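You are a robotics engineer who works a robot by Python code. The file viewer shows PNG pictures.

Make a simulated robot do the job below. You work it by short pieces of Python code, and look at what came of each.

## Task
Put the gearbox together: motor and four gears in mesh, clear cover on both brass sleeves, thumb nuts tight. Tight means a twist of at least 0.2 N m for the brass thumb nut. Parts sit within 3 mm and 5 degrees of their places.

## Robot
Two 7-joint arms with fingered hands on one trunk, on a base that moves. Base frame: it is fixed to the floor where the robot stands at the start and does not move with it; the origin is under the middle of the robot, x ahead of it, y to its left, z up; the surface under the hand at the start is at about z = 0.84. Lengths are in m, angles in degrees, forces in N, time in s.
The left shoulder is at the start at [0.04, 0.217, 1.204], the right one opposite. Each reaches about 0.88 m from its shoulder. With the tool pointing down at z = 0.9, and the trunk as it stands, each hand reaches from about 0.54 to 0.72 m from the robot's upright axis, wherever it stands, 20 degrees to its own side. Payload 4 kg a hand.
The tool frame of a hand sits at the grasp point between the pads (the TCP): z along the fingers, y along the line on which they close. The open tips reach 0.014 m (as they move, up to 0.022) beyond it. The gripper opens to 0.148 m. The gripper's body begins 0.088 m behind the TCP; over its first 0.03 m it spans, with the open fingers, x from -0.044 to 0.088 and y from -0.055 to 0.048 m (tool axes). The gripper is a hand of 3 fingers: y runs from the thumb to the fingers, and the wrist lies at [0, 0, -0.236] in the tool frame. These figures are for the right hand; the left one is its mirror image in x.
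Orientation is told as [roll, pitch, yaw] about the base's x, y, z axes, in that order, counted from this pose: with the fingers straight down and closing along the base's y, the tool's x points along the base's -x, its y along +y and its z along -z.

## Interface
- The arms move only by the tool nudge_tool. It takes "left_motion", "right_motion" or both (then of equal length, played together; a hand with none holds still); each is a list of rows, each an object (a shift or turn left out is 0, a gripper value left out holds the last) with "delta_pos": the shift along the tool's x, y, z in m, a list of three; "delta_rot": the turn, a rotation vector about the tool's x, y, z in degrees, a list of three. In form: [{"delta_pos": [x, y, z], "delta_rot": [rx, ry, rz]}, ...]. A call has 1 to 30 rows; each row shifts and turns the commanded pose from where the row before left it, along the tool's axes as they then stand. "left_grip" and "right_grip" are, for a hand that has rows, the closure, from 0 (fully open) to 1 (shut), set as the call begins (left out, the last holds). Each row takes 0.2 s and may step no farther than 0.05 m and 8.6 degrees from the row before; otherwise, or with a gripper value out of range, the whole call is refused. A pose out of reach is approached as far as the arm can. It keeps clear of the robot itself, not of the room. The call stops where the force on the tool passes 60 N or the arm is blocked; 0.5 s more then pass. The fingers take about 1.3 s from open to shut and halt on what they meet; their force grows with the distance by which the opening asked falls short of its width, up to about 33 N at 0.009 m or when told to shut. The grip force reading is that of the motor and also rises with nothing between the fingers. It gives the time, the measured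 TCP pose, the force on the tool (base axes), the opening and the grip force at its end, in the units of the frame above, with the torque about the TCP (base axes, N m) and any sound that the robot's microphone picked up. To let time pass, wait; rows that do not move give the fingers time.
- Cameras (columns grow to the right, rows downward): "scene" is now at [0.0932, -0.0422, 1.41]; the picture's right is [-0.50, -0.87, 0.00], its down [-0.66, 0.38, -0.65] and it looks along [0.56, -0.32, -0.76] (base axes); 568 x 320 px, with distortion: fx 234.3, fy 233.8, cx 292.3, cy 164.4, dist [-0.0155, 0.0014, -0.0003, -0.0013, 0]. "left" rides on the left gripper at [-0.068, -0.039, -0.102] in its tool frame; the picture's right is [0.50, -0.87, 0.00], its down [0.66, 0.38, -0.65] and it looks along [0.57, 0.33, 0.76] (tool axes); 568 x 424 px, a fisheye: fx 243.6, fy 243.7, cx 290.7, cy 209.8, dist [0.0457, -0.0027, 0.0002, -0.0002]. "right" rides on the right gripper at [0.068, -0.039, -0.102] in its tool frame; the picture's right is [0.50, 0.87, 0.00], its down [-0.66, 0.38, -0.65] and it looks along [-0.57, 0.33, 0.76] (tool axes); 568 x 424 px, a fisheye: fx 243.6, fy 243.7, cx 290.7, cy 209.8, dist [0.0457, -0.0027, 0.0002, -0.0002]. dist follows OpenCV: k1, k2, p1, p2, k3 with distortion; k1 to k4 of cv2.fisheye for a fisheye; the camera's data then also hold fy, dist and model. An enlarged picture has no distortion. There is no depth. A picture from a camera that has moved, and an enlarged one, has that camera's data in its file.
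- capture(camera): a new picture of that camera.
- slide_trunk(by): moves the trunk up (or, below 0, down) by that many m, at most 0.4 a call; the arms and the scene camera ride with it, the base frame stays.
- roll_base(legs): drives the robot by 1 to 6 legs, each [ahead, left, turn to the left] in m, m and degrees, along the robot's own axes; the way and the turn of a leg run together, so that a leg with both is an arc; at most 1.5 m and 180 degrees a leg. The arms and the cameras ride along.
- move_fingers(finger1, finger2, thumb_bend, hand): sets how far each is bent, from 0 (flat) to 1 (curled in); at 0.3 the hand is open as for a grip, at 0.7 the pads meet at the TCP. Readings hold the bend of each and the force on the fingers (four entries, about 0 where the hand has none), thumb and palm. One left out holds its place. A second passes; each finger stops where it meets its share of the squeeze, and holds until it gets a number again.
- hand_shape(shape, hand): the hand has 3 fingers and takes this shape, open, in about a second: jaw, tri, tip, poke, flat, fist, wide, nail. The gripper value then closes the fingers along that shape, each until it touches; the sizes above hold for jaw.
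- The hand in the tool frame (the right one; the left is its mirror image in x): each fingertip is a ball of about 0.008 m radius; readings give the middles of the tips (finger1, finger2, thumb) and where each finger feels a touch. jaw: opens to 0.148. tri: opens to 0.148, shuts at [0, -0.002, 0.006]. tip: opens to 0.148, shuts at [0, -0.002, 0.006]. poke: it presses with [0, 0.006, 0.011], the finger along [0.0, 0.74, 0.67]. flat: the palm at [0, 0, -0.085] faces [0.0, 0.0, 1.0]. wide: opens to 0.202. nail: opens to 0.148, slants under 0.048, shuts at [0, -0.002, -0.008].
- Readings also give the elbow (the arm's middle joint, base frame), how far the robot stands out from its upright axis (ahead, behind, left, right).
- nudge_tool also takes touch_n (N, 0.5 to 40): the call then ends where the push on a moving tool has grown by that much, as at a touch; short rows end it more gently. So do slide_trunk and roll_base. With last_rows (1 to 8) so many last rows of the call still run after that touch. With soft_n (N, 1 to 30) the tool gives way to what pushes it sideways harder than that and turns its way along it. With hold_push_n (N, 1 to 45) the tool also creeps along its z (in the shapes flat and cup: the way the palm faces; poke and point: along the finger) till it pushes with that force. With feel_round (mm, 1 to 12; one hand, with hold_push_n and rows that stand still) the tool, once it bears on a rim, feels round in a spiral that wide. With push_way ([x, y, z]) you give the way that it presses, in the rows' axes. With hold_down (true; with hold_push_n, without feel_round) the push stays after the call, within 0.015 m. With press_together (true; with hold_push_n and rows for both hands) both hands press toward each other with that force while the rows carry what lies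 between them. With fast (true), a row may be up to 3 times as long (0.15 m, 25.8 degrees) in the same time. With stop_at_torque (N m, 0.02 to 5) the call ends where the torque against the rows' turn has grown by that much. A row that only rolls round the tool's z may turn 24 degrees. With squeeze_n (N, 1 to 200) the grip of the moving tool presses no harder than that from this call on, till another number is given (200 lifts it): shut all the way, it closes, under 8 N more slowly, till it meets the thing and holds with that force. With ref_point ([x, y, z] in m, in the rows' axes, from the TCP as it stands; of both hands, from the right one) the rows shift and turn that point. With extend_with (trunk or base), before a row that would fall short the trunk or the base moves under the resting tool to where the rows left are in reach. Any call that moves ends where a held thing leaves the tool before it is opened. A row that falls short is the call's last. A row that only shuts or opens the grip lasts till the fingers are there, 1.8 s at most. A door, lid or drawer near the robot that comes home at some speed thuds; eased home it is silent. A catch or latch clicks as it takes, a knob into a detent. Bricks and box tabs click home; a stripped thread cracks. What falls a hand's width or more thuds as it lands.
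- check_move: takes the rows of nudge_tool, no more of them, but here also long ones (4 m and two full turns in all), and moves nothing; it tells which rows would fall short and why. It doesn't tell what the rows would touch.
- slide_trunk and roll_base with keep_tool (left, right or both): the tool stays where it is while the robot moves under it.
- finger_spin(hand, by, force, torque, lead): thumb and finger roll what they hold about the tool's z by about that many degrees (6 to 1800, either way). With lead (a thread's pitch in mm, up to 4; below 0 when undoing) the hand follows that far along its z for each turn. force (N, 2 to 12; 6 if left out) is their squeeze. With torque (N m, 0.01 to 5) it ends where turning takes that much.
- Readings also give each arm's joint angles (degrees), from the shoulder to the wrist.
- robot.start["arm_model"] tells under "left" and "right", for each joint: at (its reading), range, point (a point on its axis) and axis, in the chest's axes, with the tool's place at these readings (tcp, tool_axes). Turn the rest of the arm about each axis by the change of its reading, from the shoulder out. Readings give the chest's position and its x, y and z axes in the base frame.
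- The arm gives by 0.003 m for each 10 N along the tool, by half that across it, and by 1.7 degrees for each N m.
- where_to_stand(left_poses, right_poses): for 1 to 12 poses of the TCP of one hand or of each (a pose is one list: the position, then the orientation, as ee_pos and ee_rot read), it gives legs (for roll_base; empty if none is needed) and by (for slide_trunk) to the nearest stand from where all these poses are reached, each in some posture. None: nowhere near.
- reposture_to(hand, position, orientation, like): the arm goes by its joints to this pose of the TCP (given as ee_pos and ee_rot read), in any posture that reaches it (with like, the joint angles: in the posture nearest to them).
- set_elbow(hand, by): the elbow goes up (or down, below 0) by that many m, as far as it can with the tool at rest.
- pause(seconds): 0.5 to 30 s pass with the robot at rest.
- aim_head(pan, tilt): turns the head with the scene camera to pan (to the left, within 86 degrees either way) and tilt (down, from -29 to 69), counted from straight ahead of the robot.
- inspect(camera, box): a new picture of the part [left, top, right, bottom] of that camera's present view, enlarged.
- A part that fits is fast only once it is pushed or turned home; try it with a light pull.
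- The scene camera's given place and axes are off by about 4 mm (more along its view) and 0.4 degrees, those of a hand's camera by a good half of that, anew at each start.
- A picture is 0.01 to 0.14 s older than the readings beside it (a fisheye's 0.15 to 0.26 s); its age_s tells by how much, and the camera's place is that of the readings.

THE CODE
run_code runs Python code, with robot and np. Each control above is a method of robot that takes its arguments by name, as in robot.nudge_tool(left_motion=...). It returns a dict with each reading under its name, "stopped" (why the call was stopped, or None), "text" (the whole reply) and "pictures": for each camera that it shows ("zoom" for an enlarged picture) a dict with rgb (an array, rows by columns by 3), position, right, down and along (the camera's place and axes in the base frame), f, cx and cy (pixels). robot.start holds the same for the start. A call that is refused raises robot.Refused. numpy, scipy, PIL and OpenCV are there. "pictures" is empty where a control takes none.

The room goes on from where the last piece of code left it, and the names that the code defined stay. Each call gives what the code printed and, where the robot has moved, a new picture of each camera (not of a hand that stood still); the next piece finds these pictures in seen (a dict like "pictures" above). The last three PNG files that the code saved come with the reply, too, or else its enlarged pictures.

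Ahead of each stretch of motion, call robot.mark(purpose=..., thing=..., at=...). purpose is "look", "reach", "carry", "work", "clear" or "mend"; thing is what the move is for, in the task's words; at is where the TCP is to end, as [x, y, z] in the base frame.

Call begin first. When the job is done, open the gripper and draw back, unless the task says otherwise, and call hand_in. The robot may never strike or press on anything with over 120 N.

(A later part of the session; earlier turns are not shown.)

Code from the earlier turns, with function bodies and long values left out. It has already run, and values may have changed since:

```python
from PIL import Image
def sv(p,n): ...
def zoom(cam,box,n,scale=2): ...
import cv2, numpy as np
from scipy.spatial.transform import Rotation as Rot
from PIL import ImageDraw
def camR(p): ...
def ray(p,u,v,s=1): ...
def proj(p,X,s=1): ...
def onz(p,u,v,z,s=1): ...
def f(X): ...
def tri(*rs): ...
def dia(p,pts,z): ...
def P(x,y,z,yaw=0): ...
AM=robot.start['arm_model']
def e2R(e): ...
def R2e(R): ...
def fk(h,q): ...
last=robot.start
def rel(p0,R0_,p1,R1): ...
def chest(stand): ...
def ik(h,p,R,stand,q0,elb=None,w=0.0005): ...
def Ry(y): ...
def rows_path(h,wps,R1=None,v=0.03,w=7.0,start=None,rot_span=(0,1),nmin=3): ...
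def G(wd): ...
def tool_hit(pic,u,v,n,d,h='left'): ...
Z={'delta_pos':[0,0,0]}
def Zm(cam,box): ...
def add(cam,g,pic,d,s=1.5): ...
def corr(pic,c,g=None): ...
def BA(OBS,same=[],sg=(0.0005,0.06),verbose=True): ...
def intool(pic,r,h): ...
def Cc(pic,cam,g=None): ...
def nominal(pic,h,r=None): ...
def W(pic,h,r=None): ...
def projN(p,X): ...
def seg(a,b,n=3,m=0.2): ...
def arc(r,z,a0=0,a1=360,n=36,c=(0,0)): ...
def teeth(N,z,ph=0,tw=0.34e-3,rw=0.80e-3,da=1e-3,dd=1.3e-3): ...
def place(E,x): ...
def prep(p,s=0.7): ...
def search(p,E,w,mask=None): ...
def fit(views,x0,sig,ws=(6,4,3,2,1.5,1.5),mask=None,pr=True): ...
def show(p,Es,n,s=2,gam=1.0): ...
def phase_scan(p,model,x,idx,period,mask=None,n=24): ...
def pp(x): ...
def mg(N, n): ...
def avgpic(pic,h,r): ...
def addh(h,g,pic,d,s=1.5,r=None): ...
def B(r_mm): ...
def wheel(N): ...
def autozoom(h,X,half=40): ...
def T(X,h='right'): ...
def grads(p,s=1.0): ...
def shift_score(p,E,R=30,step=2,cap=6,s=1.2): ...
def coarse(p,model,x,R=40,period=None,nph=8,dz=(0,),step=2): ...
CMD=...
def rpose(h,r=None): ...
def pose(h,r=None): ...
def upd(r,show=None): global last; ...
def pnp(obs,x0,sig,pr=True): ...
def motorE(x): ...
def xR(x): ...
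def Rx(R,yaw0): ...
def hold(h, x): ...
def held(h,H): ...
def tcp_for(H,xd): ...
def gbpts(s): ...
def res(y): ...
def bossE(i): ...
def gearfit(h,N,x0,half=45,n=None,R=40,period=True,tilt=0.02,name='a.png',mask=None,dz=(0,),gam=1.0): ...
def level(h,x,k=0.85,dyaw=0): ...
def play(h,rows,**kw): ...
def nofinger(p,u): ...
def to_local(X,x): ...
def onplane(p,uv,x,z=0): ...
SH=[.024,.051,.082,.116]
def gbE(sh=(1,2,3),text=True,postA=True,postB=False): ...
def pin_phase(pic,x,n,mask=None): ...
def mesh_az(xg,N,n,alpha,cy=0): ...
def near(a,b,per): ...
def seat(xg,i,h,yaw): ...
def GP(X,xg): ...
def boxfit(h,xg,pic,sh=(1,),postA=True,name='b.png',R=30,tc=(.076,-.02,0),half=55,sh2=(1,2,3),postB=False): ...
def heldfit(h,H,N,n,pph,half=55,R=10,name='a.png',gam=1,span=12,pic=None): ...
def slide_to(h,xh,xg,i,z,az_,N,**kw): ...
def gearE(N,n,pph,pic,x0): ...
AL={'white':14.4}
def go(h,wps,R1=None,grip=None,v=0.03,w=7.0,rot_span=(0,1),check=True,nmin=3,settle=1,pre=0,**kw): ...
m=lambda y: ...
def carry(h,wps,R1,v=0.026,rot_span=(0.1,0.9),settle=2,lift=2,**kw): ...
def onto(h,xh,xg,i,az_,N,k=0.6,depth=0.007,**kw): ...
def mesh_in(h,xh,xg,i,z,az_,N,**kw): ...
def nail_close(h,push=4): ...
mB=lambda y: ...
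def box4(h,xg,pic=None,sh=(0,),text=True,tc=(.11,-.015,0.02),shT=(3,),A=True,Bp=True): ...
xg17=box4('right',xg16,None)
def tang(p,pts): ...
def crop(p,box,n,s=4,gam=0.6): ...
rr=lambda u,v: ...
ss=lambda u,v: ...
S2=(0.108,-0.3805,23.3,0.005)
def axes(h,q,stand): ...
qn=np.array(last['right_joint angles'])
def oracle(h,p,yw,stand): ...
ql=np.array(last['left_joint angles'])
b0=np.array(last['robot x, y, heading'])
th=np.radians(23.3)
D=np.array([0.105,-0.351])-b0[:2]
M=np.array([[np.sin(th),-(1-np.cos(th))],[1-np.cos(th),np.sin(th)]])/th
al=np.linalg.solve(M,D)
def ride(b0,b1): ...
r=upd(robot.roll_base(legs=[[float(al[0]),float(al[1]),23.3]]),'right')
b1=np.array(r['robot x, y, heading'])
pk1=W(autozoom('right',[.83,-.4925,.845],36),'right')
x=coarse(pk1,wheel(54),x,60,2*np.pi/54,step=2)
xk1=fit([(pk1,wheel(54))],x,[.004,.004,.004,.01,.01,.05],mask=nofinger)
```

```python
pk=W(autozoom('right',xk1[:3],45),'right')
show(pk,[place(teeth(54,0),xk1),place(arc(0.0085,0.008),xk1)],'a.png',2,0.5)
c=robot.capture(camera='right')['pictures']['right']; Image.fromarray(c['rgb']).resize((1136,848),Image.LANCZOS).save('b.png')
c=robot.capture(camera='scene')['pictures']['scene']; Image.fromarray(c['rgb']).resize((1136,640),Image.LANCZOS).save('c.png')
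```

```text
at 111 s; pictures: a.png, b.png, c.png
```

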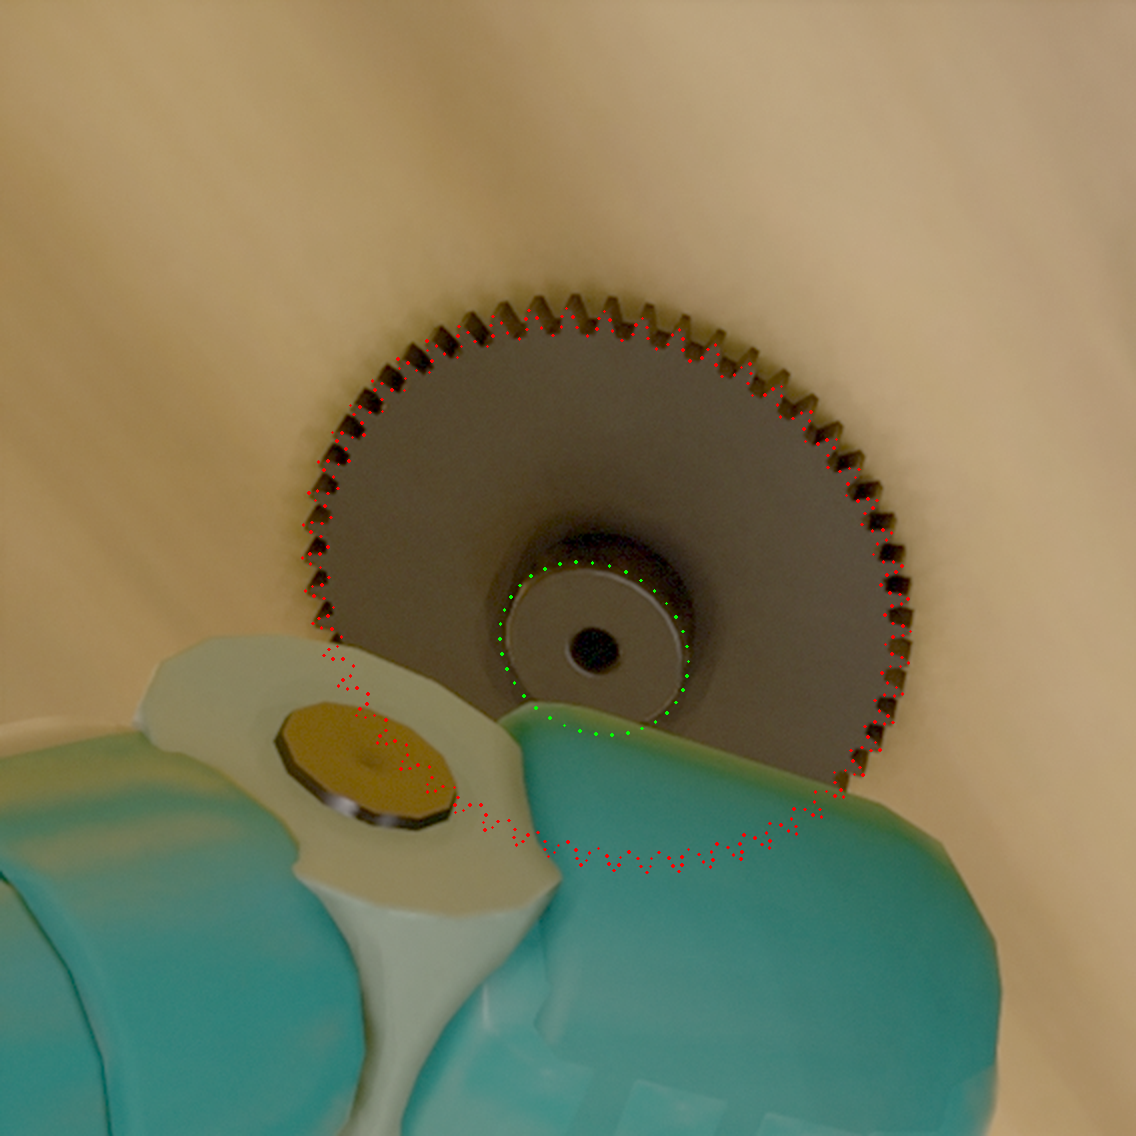

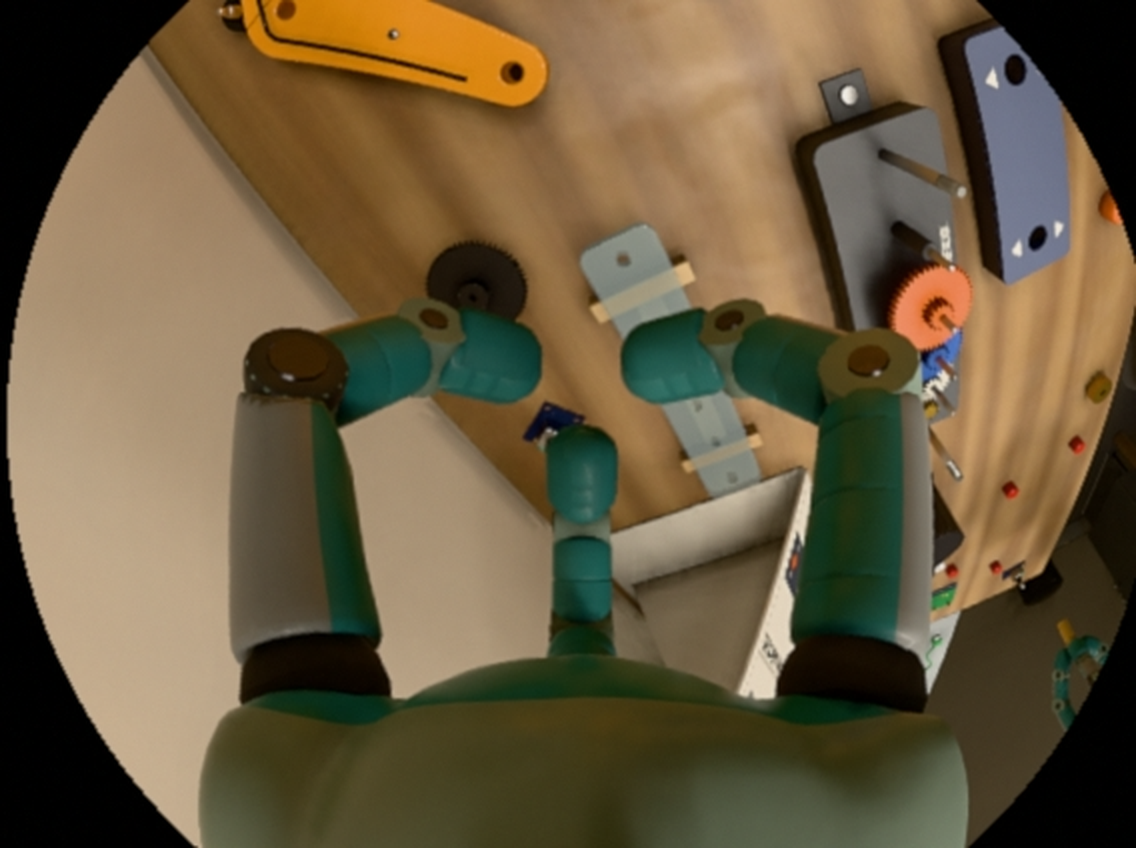

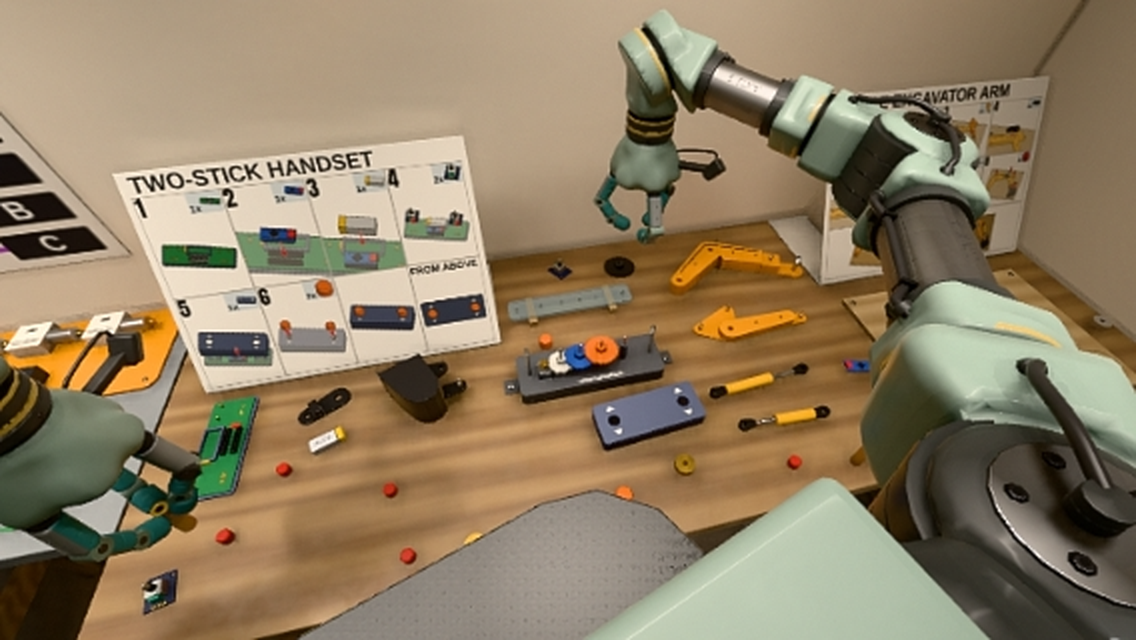

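```python
ps=W(zoom('scene',[280,0,400,130],'a.png'),'scene')
q=np.array(last['right_joint angles']); t,Rq,pts=fk('right',q)
print({k:v for k,v in last.items() if 'chest' in k or 'base' in k})
print(S2 if 'S2' in globals() else None)
c,Rc=chest((0.1076,-0.346,23.0,0))
im=Image.open('a.png'); d=ImageDraw.Draw(im)
for i,x in enumerate(list(pts)+[t]):
    X=Rc@x+c; u=proj(ps,X,2); print(i,f(X),u); d.ellipse([u[0]-4,u[1]-4,u[0]+4,u[1]+4],fill='red')
Xw=Rc@pts[5]+c
for r_,col in [(0.05,'lime'),(0.07,'cyan')]:
    for e in arc(r_,0):
        u=proj(ps,Xw+e[:3],2); d.ellipse([u[0]-2,u[1]-2,u[0]+2,u[1]+2],fill=col)
im.save('a.png')
```

```text
{'chest position': [0.1075, -0.3419, 1.2056], 'chest axes': [[0.9203, 0.3911, -0.0041], [-0.3911, 0.9203, -0.0016], [0.0031, 0.0031, 1.0]]}
(0.108, -0.3805, 23.3, 0.005)
0 [0.2058, -0.4614, 1.2013] [1071.125  1649.9542]
1 [0.2332, -0.5259, 1.2015] [1338.6424 1394.3566]
2 [0.3267, -0.5826, 1.1932] [1259.8029  935.4453]
3 [0.5604, -0.6895, 1.1782] [1098.3662  426.4191]
4 [0.6411, -0.6424, 1.1867] [897.645  311.5191]
5 [0.7643, -0.5014, 1.2112] [512.0401 150.0033]
6 [0.7649, -0.5014, 1.1562] [497.8813 268.9595]
7 [0.7664, -0.5011, 0.9756] [463.3513 560.0829]
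at 111 s; pictures: a.png
```

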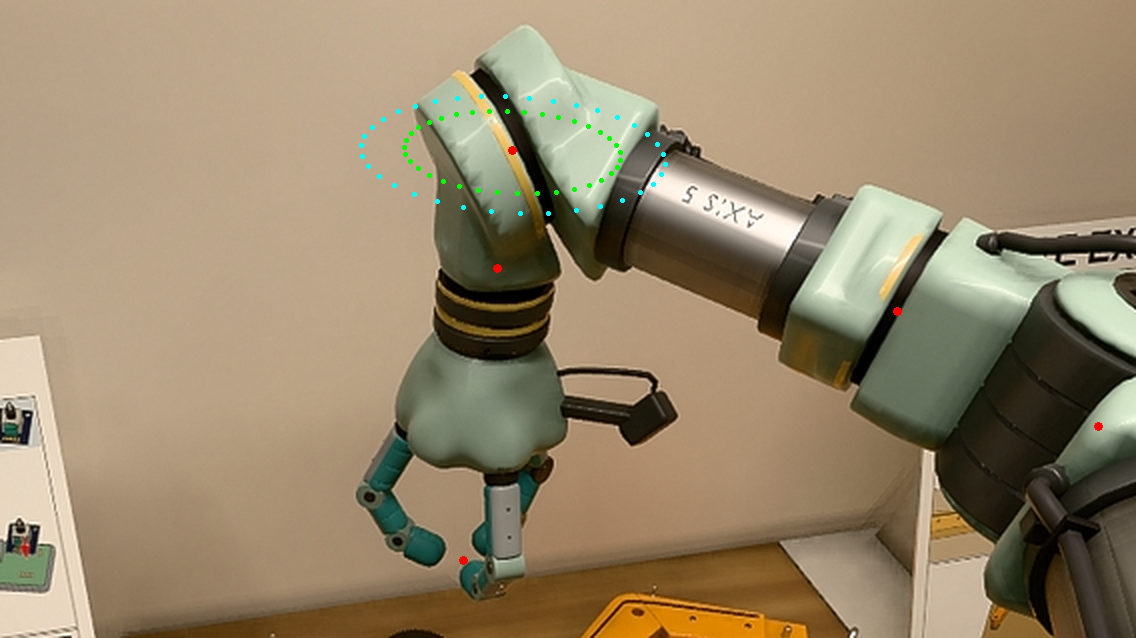

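```python
tgt=xk1[:3]+[0,0,0.027]
rows=rows_path('right',[[0.812,-0.493,0.925],tgt],None,0.022)+[Z,Z]
print(len(rows),robot.check_move(right_motion=rows)['text'][:400])
robot.mark(purpose='reach',thing='black gear',at=tgt.tolist())
r=go('right',[[0.812,-0.493,0.925],tgt],v=0.022,settle=2)
xk2,pk2=gearfit('right',54,xk1,half=70,mask=nofinger,gam=0.5)
print(T(xk2[:3]))
```

```text
10 every row is in reach
right fingertips at the last pose, as now bent (base frame): [[0.809, -0.494, 0.879], [0.836, -0.474, 0.879], [0.841, -0.508, 0.879]]
right t 112.9 stop: None | pos [0.8295, -0.4931, 0.8711] rot [0.0, -0.2, 37.4] F [0.6, 0.2, -0.9] M [-0.01, 0.0, 0.0] w 0.0236 gf 0.0
   tips [[0.0172, 0.0108, -0.0079], [-0.0172, 0.0102, -0.0083], [0.0003, -0.0201, -0.0086]] ff [0.0, 0.0, 0.0, 0.0, 0.0, 0.1] q [74.1, 40.8, -74.3, 51.3, -135.3, 104.2, 52.1]
    ['right_mean force: [0.33, -0.02, -0.17]', "right joints allow a turn about the tool's z of: [130.0, -230.0]"]
   cmd [ 0.8284 -0.4902  0.8708] [ 0.   0.  37.2] read-cmd mm [ 1.1 -2.9  0.3]
  n 194 of 324 med|e| px 0.22 inl 0.91 sd [0.03 0.05 0.1  1.46 1.92 0.61]
('xyz', [828.25, -490.42, 843.48], 'tilt', [-0.4, -0.02], 'yaw', -0.17)
[ 0.23 -0.05 27.33]
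at 113 s; pictures: scene, right, a.png
```

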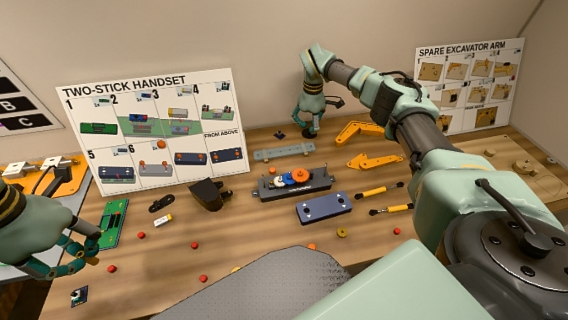

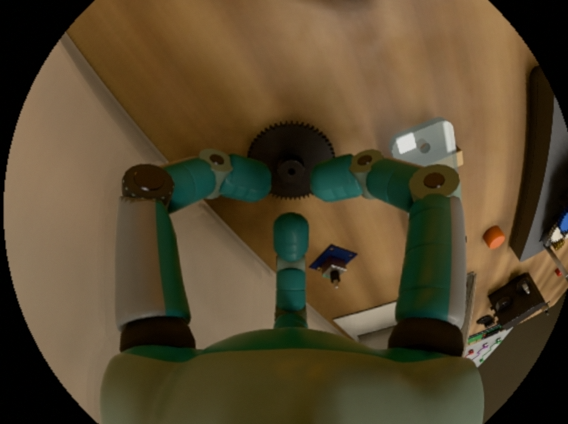

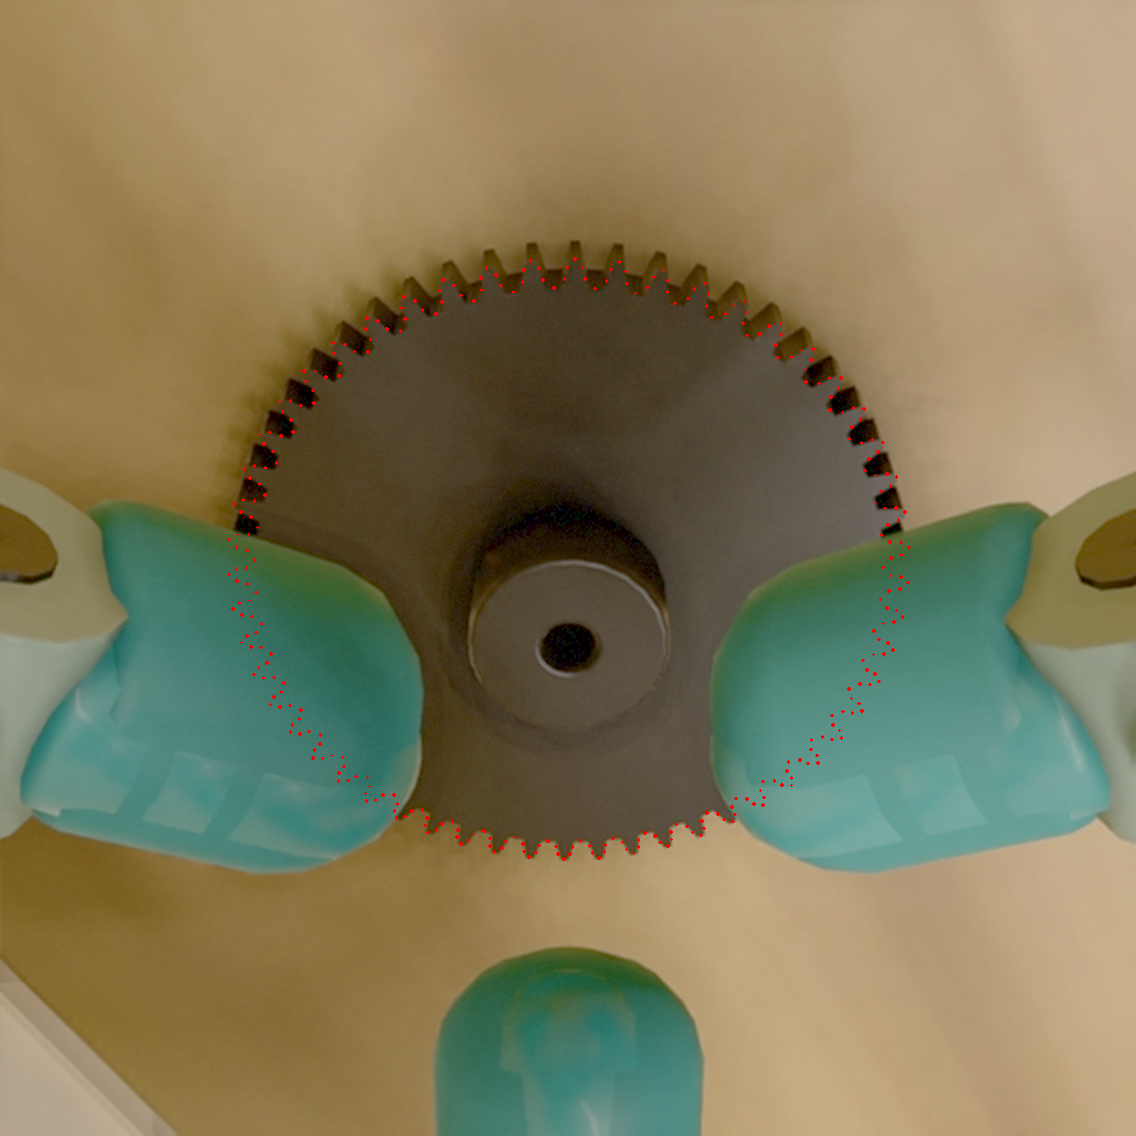

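```python
tgt=xk2[:3]+[0,0,-0.0005]
robot.mark(purpose='reach',thing='black gear',at=tgt.tolist())
r=go('right',[tgt],v=0.004,touch_n=2.5,settle=0)
r=nail_close('right')
Hk=hold('right',xk2)
xk3,pk3=heldfit('right',Hk,54,None,None,half=75,gam=0.5,span=3)
```

```text
right t 115.6 stop: None | pos [0.8293, -0.4914, 0.8434] rot [-0.1, -0.1, 37.3] F [-0.2, 0.4, 1.8] M [0.02, 0.01, 0.03] w 0.0237 gf 0.1
   tips [[0.0172, 0.0108, -0.0079], [-0.0172, 0.0102, -0.0083], [0.0003, -0.0201, -0.0086]] ff [0.4, 0.5, 0.1, 0.0, 0.3, 0.0] q [71.4, 39.4, -73.4, 48.6, -134.9, 100.7, 52.4]
    ['right_touch: [[0.0172, 0.0101, -0.0004], [-0.0172, 0.0098, -0.0005], [0.0004, -0.0201, 0.0003]]', "right joints allow a turn about the tool's z of: [130.0, -230.0]"]
   cmd [ 0.8282 -0.4904  0.843 ] [ 0.   0.  37.2] read-cmd mm [ 1.1 -1.   0.4]
right t 117.1 stop: None | pos [0.8287, -0.4921, 0.8441] rot [-0.1, 0.0, 37.4] F [0.8, -0.3, 4.5] M [0.0, 0.01, 0.02] w 0.0143 gf 4.7
   tips [[0.0127, 0.0076, -0.0088], [-0.0123, 0.0065, -0.0091], [0.0, -0.0136, -0.0088]] ff [4.5, 4.5, 0.0, 0.0, 5.0, 0.0] q [71.3, 39.4, -73.4, 48.5, -134.9, 100.6, 52.5]
    ['right_mean force: [-0.38, -0.03, 2.66]', 'right_touch: [[0.0078, 0.0048, -0.0074], [-0.0084, 0.0036, -0.0067], [-0.0007, -0.01, -0.0061]]', "right joints allow a turn about the tool's z of: [130.0, -230.0]"]
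   cmd [ 0.8282 -0.4904  0.843 ] [ 0.   0.  37.2] read-cmd mm [ 0.5 -1.7  1.1]
  n 209 of 377 med|e| px 0.27 inl 0.82 sd [0.02 0.05 0.08 1.31 1.23 0.53]
gear ('xyz', [828.33, -490.48, 842.93], 'tilt', [-0.09, 0.09], 'yaw', -0.48) in tool [-0.02 -0.1  -0.94]
at 117 s; pictures: scene, right, a.png
```

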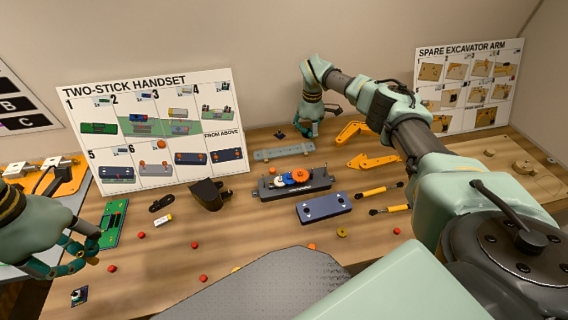

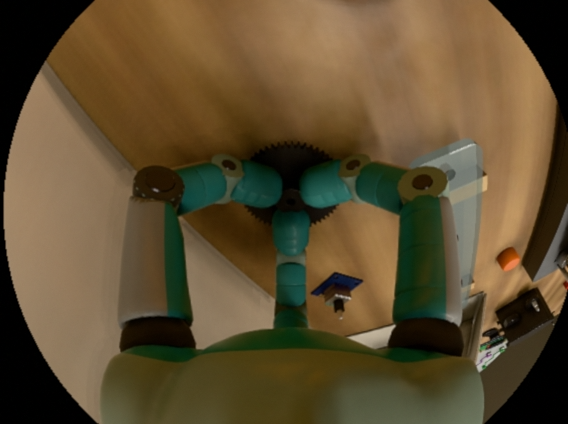

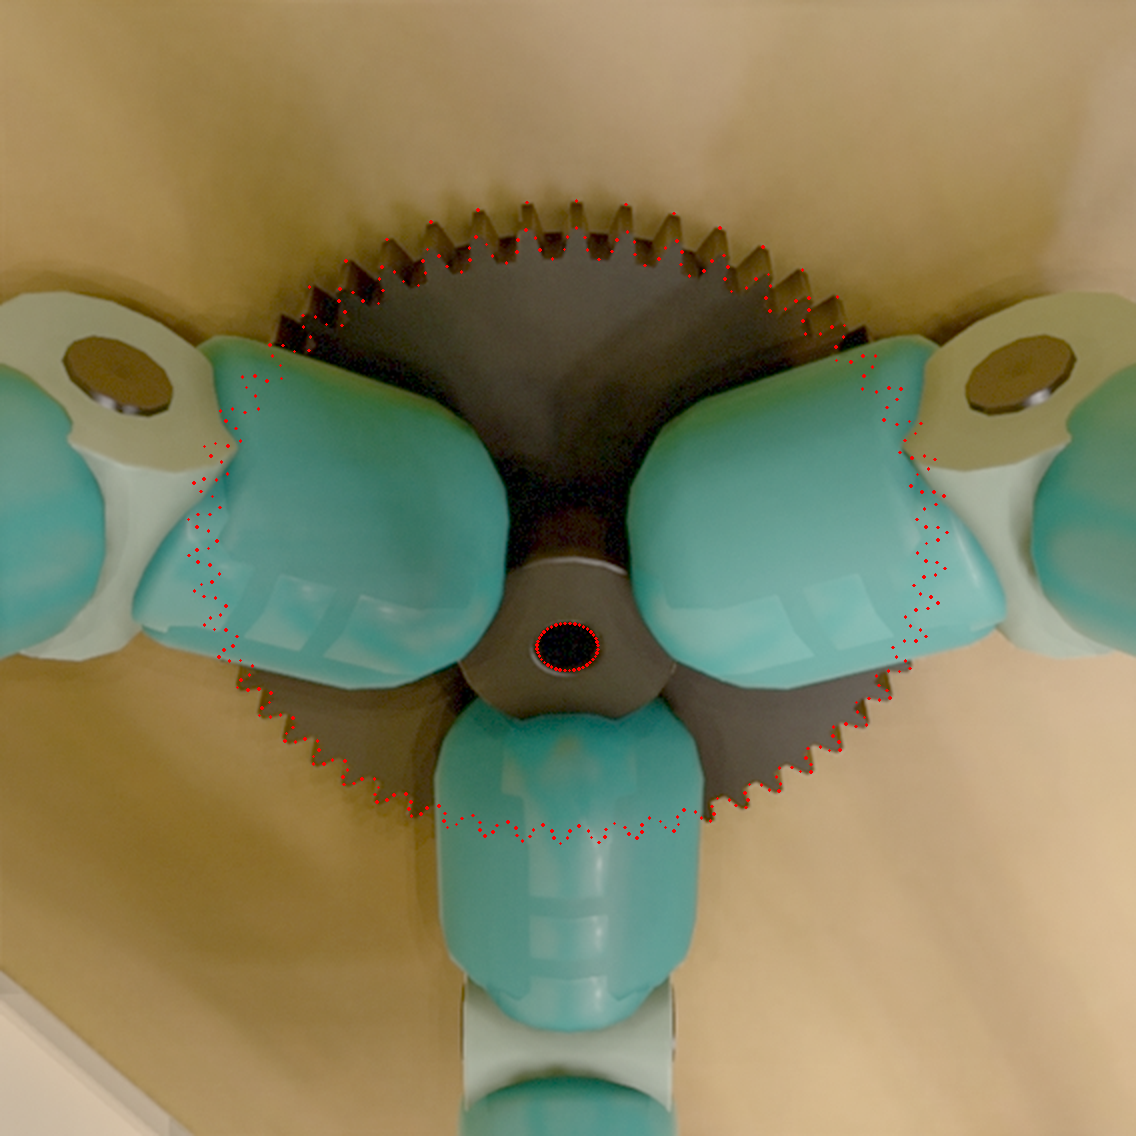

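```python
xk3[3:5]=0; Hk=hold('right',xk3)
azk=mesh_az(xg17,54,14,AL['orange'],-0.00016); dy=near(azk,np.degrees(xk3[5]),360/54)-np.degrees(xk3[5]); print(azk,dy)
s4=GP([0.116,0,0.0472],xg17); tgt=np.r_[s4[:2],0.924]; print(s4)
robot.mark(purpose='carry',thing='black gear',at=(s4-[0,0,0.014]).tolist())
r=carry('right',[[0.815,-0.486,0.90],[0.74,-0.470,0.945],[0.65,-0.459,0.947],tgt],Ry(37.2+dy))
xk4,pk4=heldfit('right',Hk,54,None,None,half=75,gam=0.5,span=3)
xg18=box4('right',xg17,pk4,sh=(),shT=(),tc=(.10,-.025,0))
```

```text
2.0083824872865588 2.492973500631328
[ 0.6113 -0.4592  0.9123]
right t 121.1 stop: None | pos [0.6118, -0.4619, 0.9228] rot [-0.1, 0.2, 40.0] F [-0.1, -0.4, 0.2] M [0.0, 0.01, -0.02] w 0.0139 gf 5.1
   tips [[0.0127, 0.0076, -0.0088], [-0.0123, 0.0065, -0.0091], [0.0, -0.0136, -0.0088]] ff [3.1, 3.3, 0.1, 0.1, 3.4, 0.0] q [69.4, 59.7, -71.8, 117.9, -138.1, 116.7, 90.1]
    ['right_mean force: [0.01, 0.36, -0.1]', 'right_touch: [[0.0067, 0.0042, -0.0089], [-0.0073, 0.0044, -0.008], [0.0001, -0.0086, -0.0084]]', "right joints allow a turn about the tool's z of: [100.0, -280.0]"]
   cmd [ 0.6113 -0.4592  0.924 ] [ 0.    0.   39.69] read-cmd mm [ 0.5 -2.7 -1.2]
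  n 198 of 377 med|e| px 0.28 inl 0.82 sd [0.02 0.06 0.09 1.53 1.3  0.58]
gear ('xyz', [611.41, -459.15, 924.65], 'tilt', [0.31, 0.31], 'yaw', 1.1) in tool [-0.14 -0.02 -0.65]
  n 133 of 274 med|e| px 0.29 inl 0.86 sd [0.04 0.06 0.04 0.59 0.62 0.37]
box ('xyz', [599.02, -341.7, 865.52], 'tilt', [0.16, -0.26], 'yaw', -84.11)
at 121 s; pictures: scene, right, a.png, b.png
```

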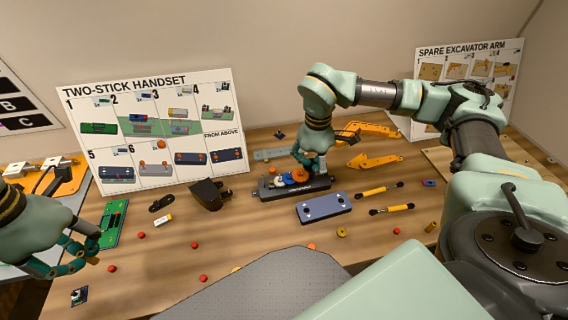

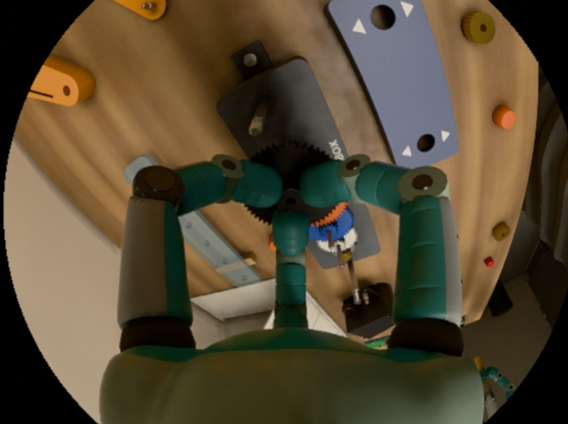

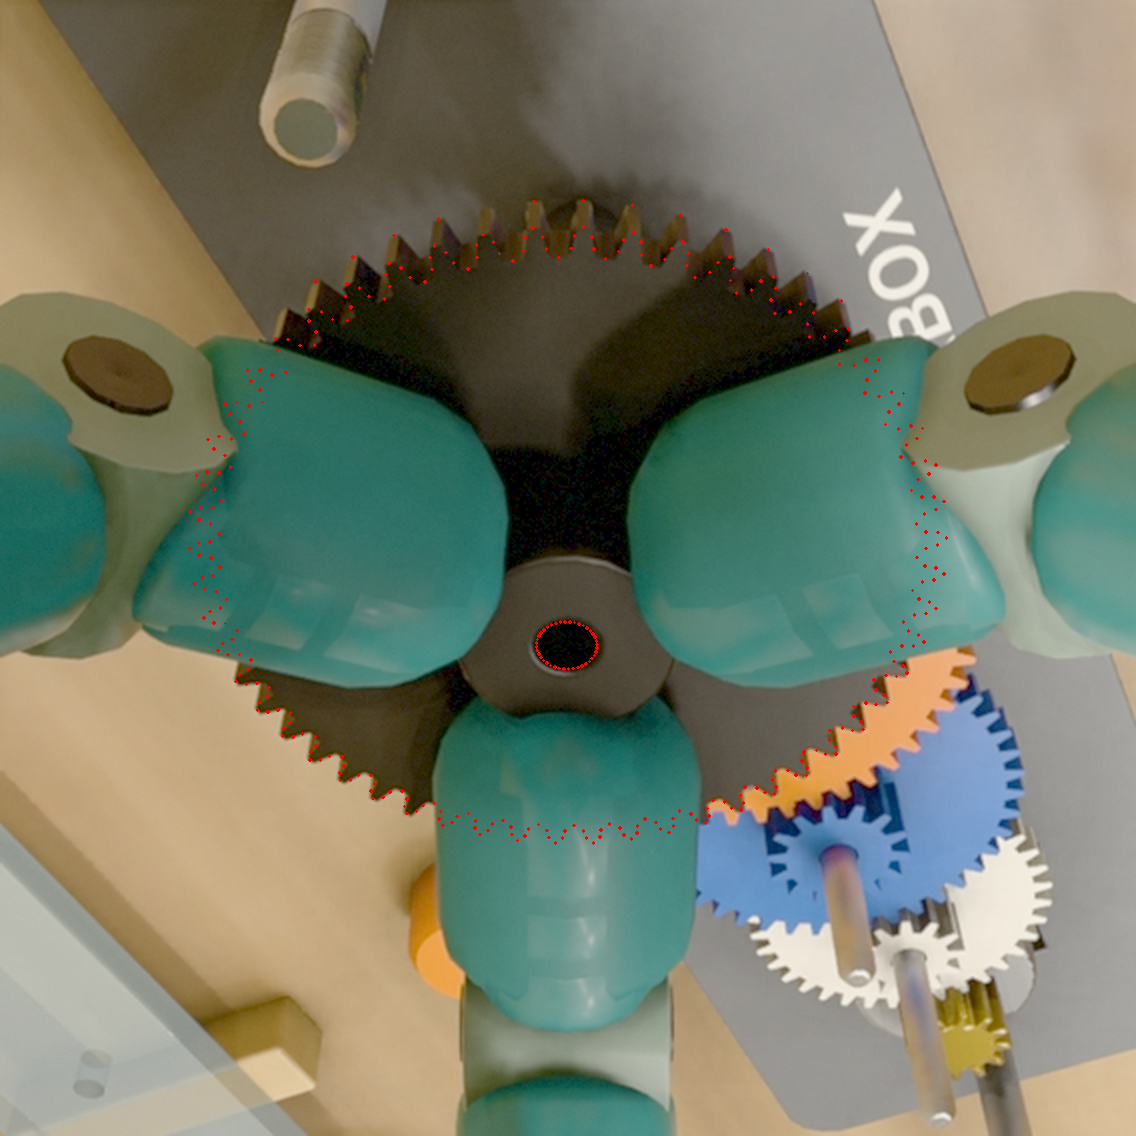

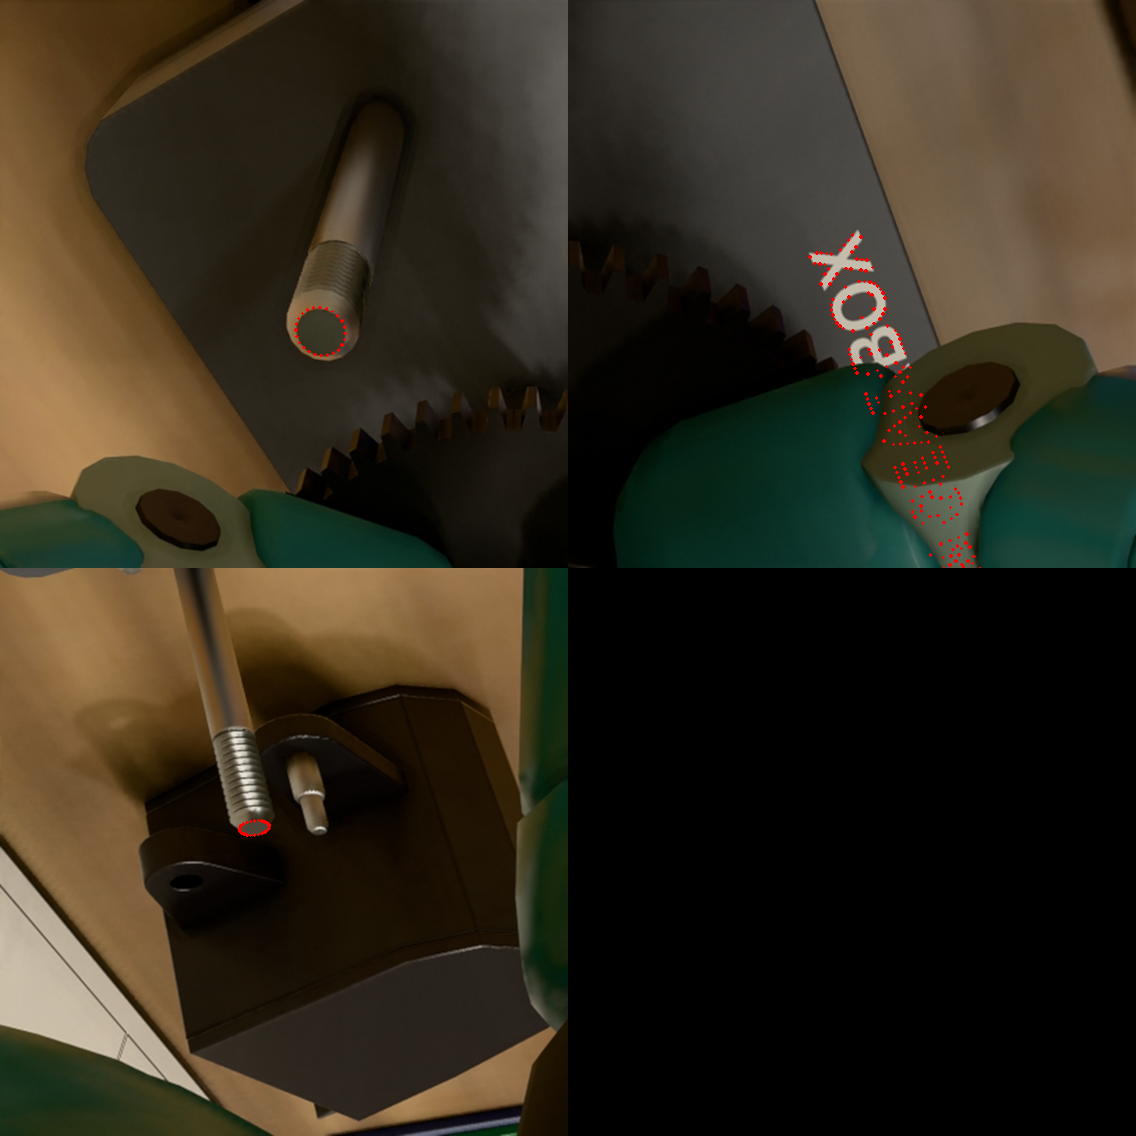

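```python
xg18=box4('right',xg18,pk4,sh=(0,1),shT=(),tc=(.10,-.025,0))
print(to_local(xk4[:3],xg18)*1000)
azk=mesh_az(xg18,54,14,AL['orange'],-0.00016); print(azk)
Hk=hold('right',xk4)
xd=seat(xg18,3,0.0472+0.004+0.0025,near(azk,np.degrees(xk4[5]),360/54)); xd[3:5]=xd[3:5]*.6+xk4[3:5]*.4
pt,Rt=tcp_for(Hk,xd); print(pt-pose('right')[0],R2e(Rt))
r=go('right',[pt],Rt,v=0.003,settle=1)
xk5,pk5=heldfit('right',Hk,54,None,None,half=75,gam=0.5,span=2)
xg19=box4('right',xg18,pk5,sh=(0,1),shT=(),tc=(.10,-.025,0))
print(to_local(xk5[:3],xg19)*1000, mesh_az(xg19,54,14,AL['orange'],-0.00016))
```

```text
n 166 of 314 med|e| px 0.38 inl 0.75 sd [0.04 0.06 0.04 0.55 0.57 0.34]
box ('xyz', [598.92, -341.55, 865.49], 'tilt', [0.22, -0.17], 'yaw', -84.08)
[118.0443   0.4936  59.5731]
1.7394191874654208
[-0.0007  0.002  -0.0059] [-0.2391 -0.1415 40.3337]
right t 122.1 stop: None | pos [0.6113, -0.4588, 0.9168] rot [-0.5, 0.0, 40.5] F [0.4, 0.0, 0.8] M [0.0, -0.01, 0.01] w 0.0143 gf 4.8
   tips [[0.0128, 0.0053, -0.0088], [-0.0123, 0.0065, -0.0091], [0.0, -0.0136, -0.0088]] ff [3.2, 2.9, 0.0, 0.0, 3.8, 0.0] q [68.6, 59.5, -72.1, 118.4, -139.0, 116.0, 90.7]
    ['right_touch: [[0.0076, 0.0033, -0.009], [-0.0066, 0.004, -0.0081], [-0.0004, -0.0087, -0.0085]]', "right joints allow a turn about the tool's z of: [100.0, -280.0]"]
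   cmd [ 0.6106 -0.4572  0.9181] [-0.24 -0.14 40.33] read-cmd mm [ 0.7 -1.6 -1.3]
  n 193 of 376 med|e| px 0.27 inl 0.83 sd [0.02 0.06 0.09 1.56 1.31 0.56]
gear ('xyz', [610.66, -457.39, 918.86], 'tilt', [0.32, 0.43], 'yaw', 3.27) in tool [ 0.07 -0.18 -0.72]
  n 131 of 314 med|e| px 0.35 inl 0.77 sd [0.04 0.07 0.04 0.57 0.58 0.38]
box ('xyz', [599.18, -341.35, 864.74], 'tilt', [0.13, -0.04], 'yaw', -83.96)
[116.4911  -0.7431  54.3716] 1.8657701395649777
at 122 s; pictures: scene, right, a.png, b.png
```

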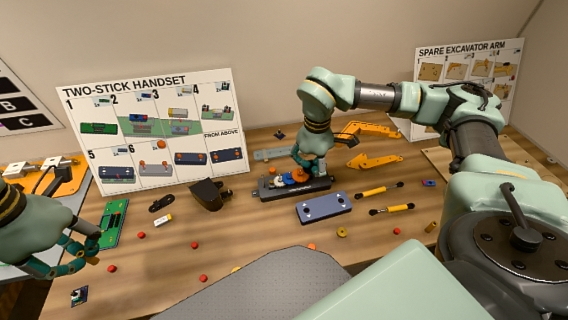

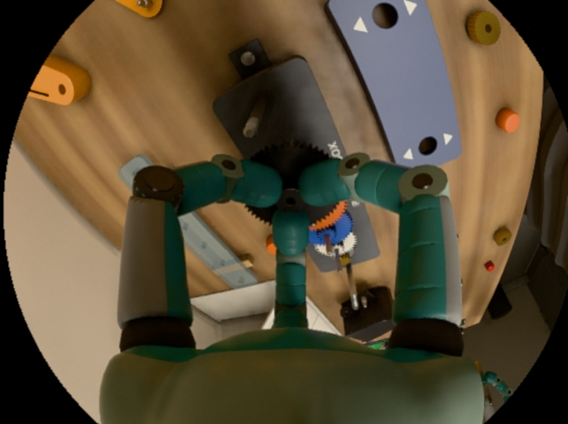

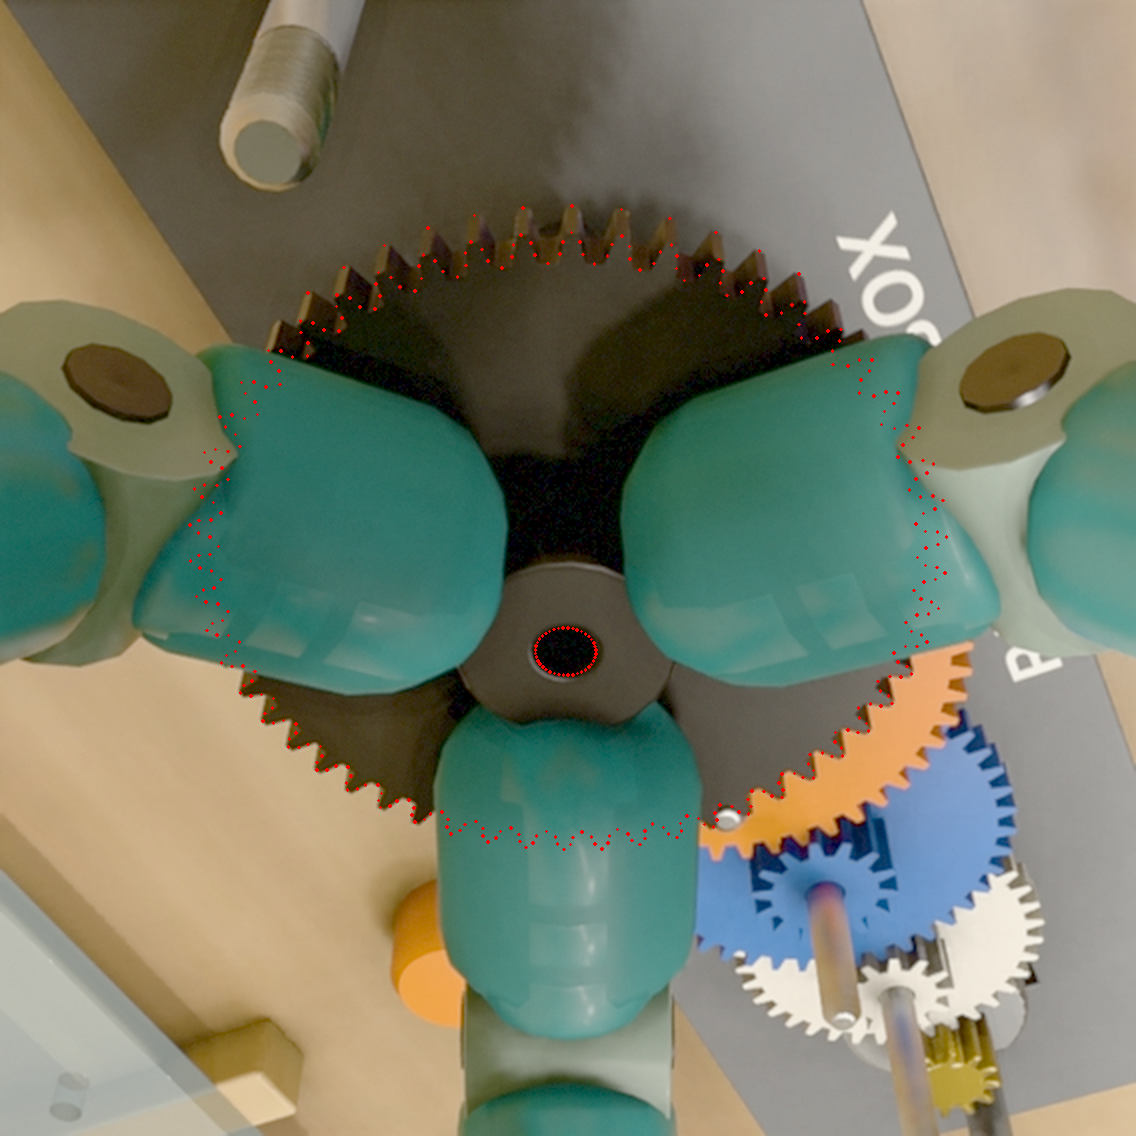

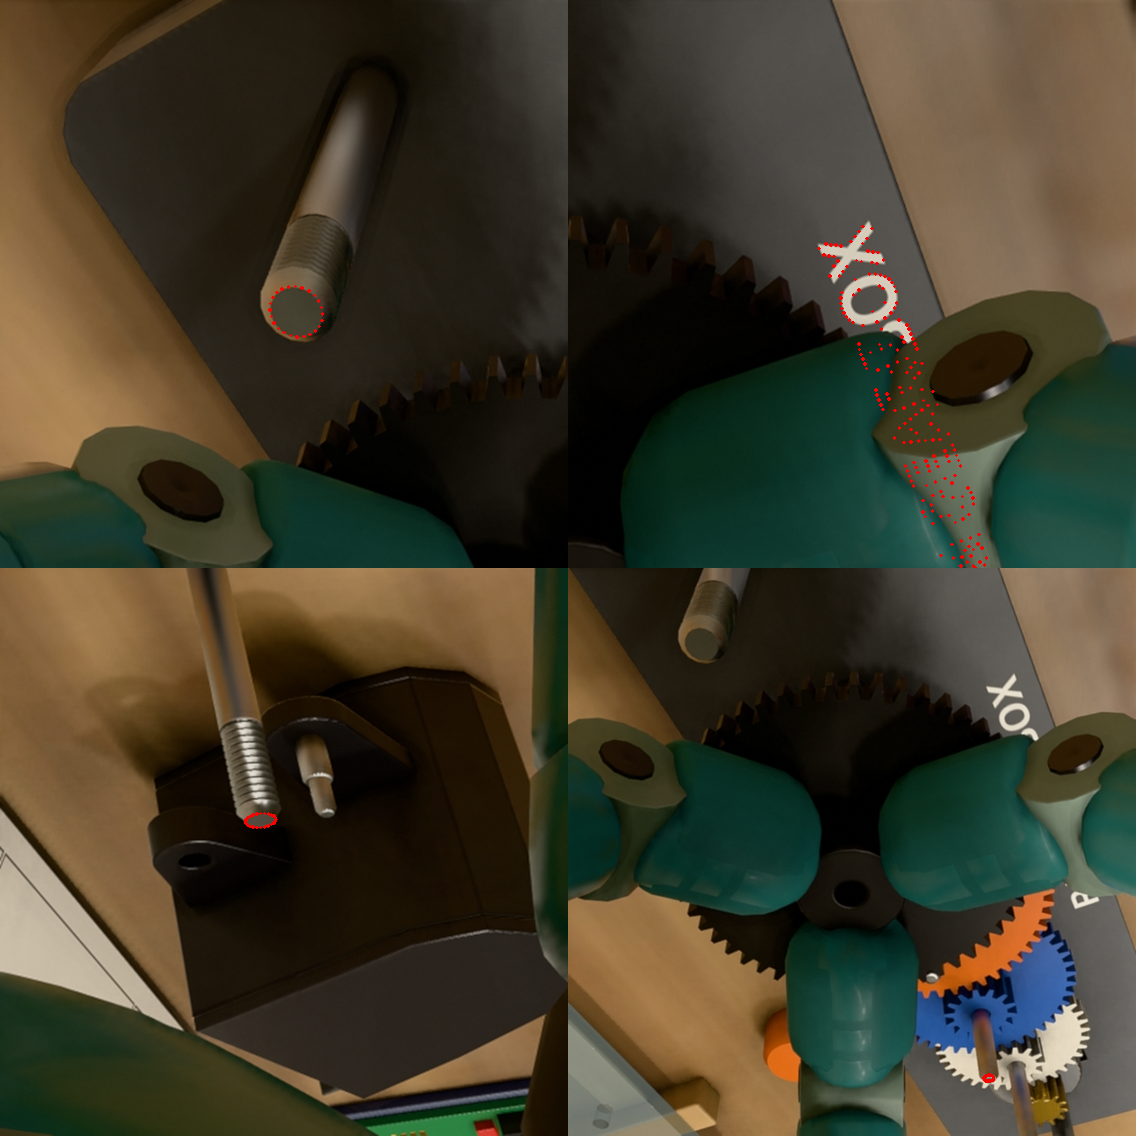

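```python
for i,uv in [(2,(728,820)),(1,(843,1020))]:
    print(i,proj(pk5,GP([SH[i],0,0.0472],xg19),2),uv)
print(proj(pk5,GP([0.156,0,0.0594],xg19),2))
xg20=box4('right',xg19,pk5,sh=(1,2),shT=(),tc=(.10,-.025,0))
print(to_local(xk5[:3],xg20)*1000)
show(pk5,[gbE((0,1,2),True,False,True)(xg20)],'a.png',2,0.6)
```

```text
2 [725.7315 820.3095] (728, 820)
1 [ 842.1914 1020.6839] (843, 1020)
[267.5519 153.0506]
  n 149 of 314 med|e| px 0.34 inl 0.77 sd [0.04 0.06 0.04 0.49 0.54 0.33]
box ('xyz', [599.08, -341.25, 864.7], 'tilt', [0.2, 0.01], 'yaw', -83.91)
[116.5301  -0.7982  54.5654]
at 122 s; pictures: b.png, a.png
```

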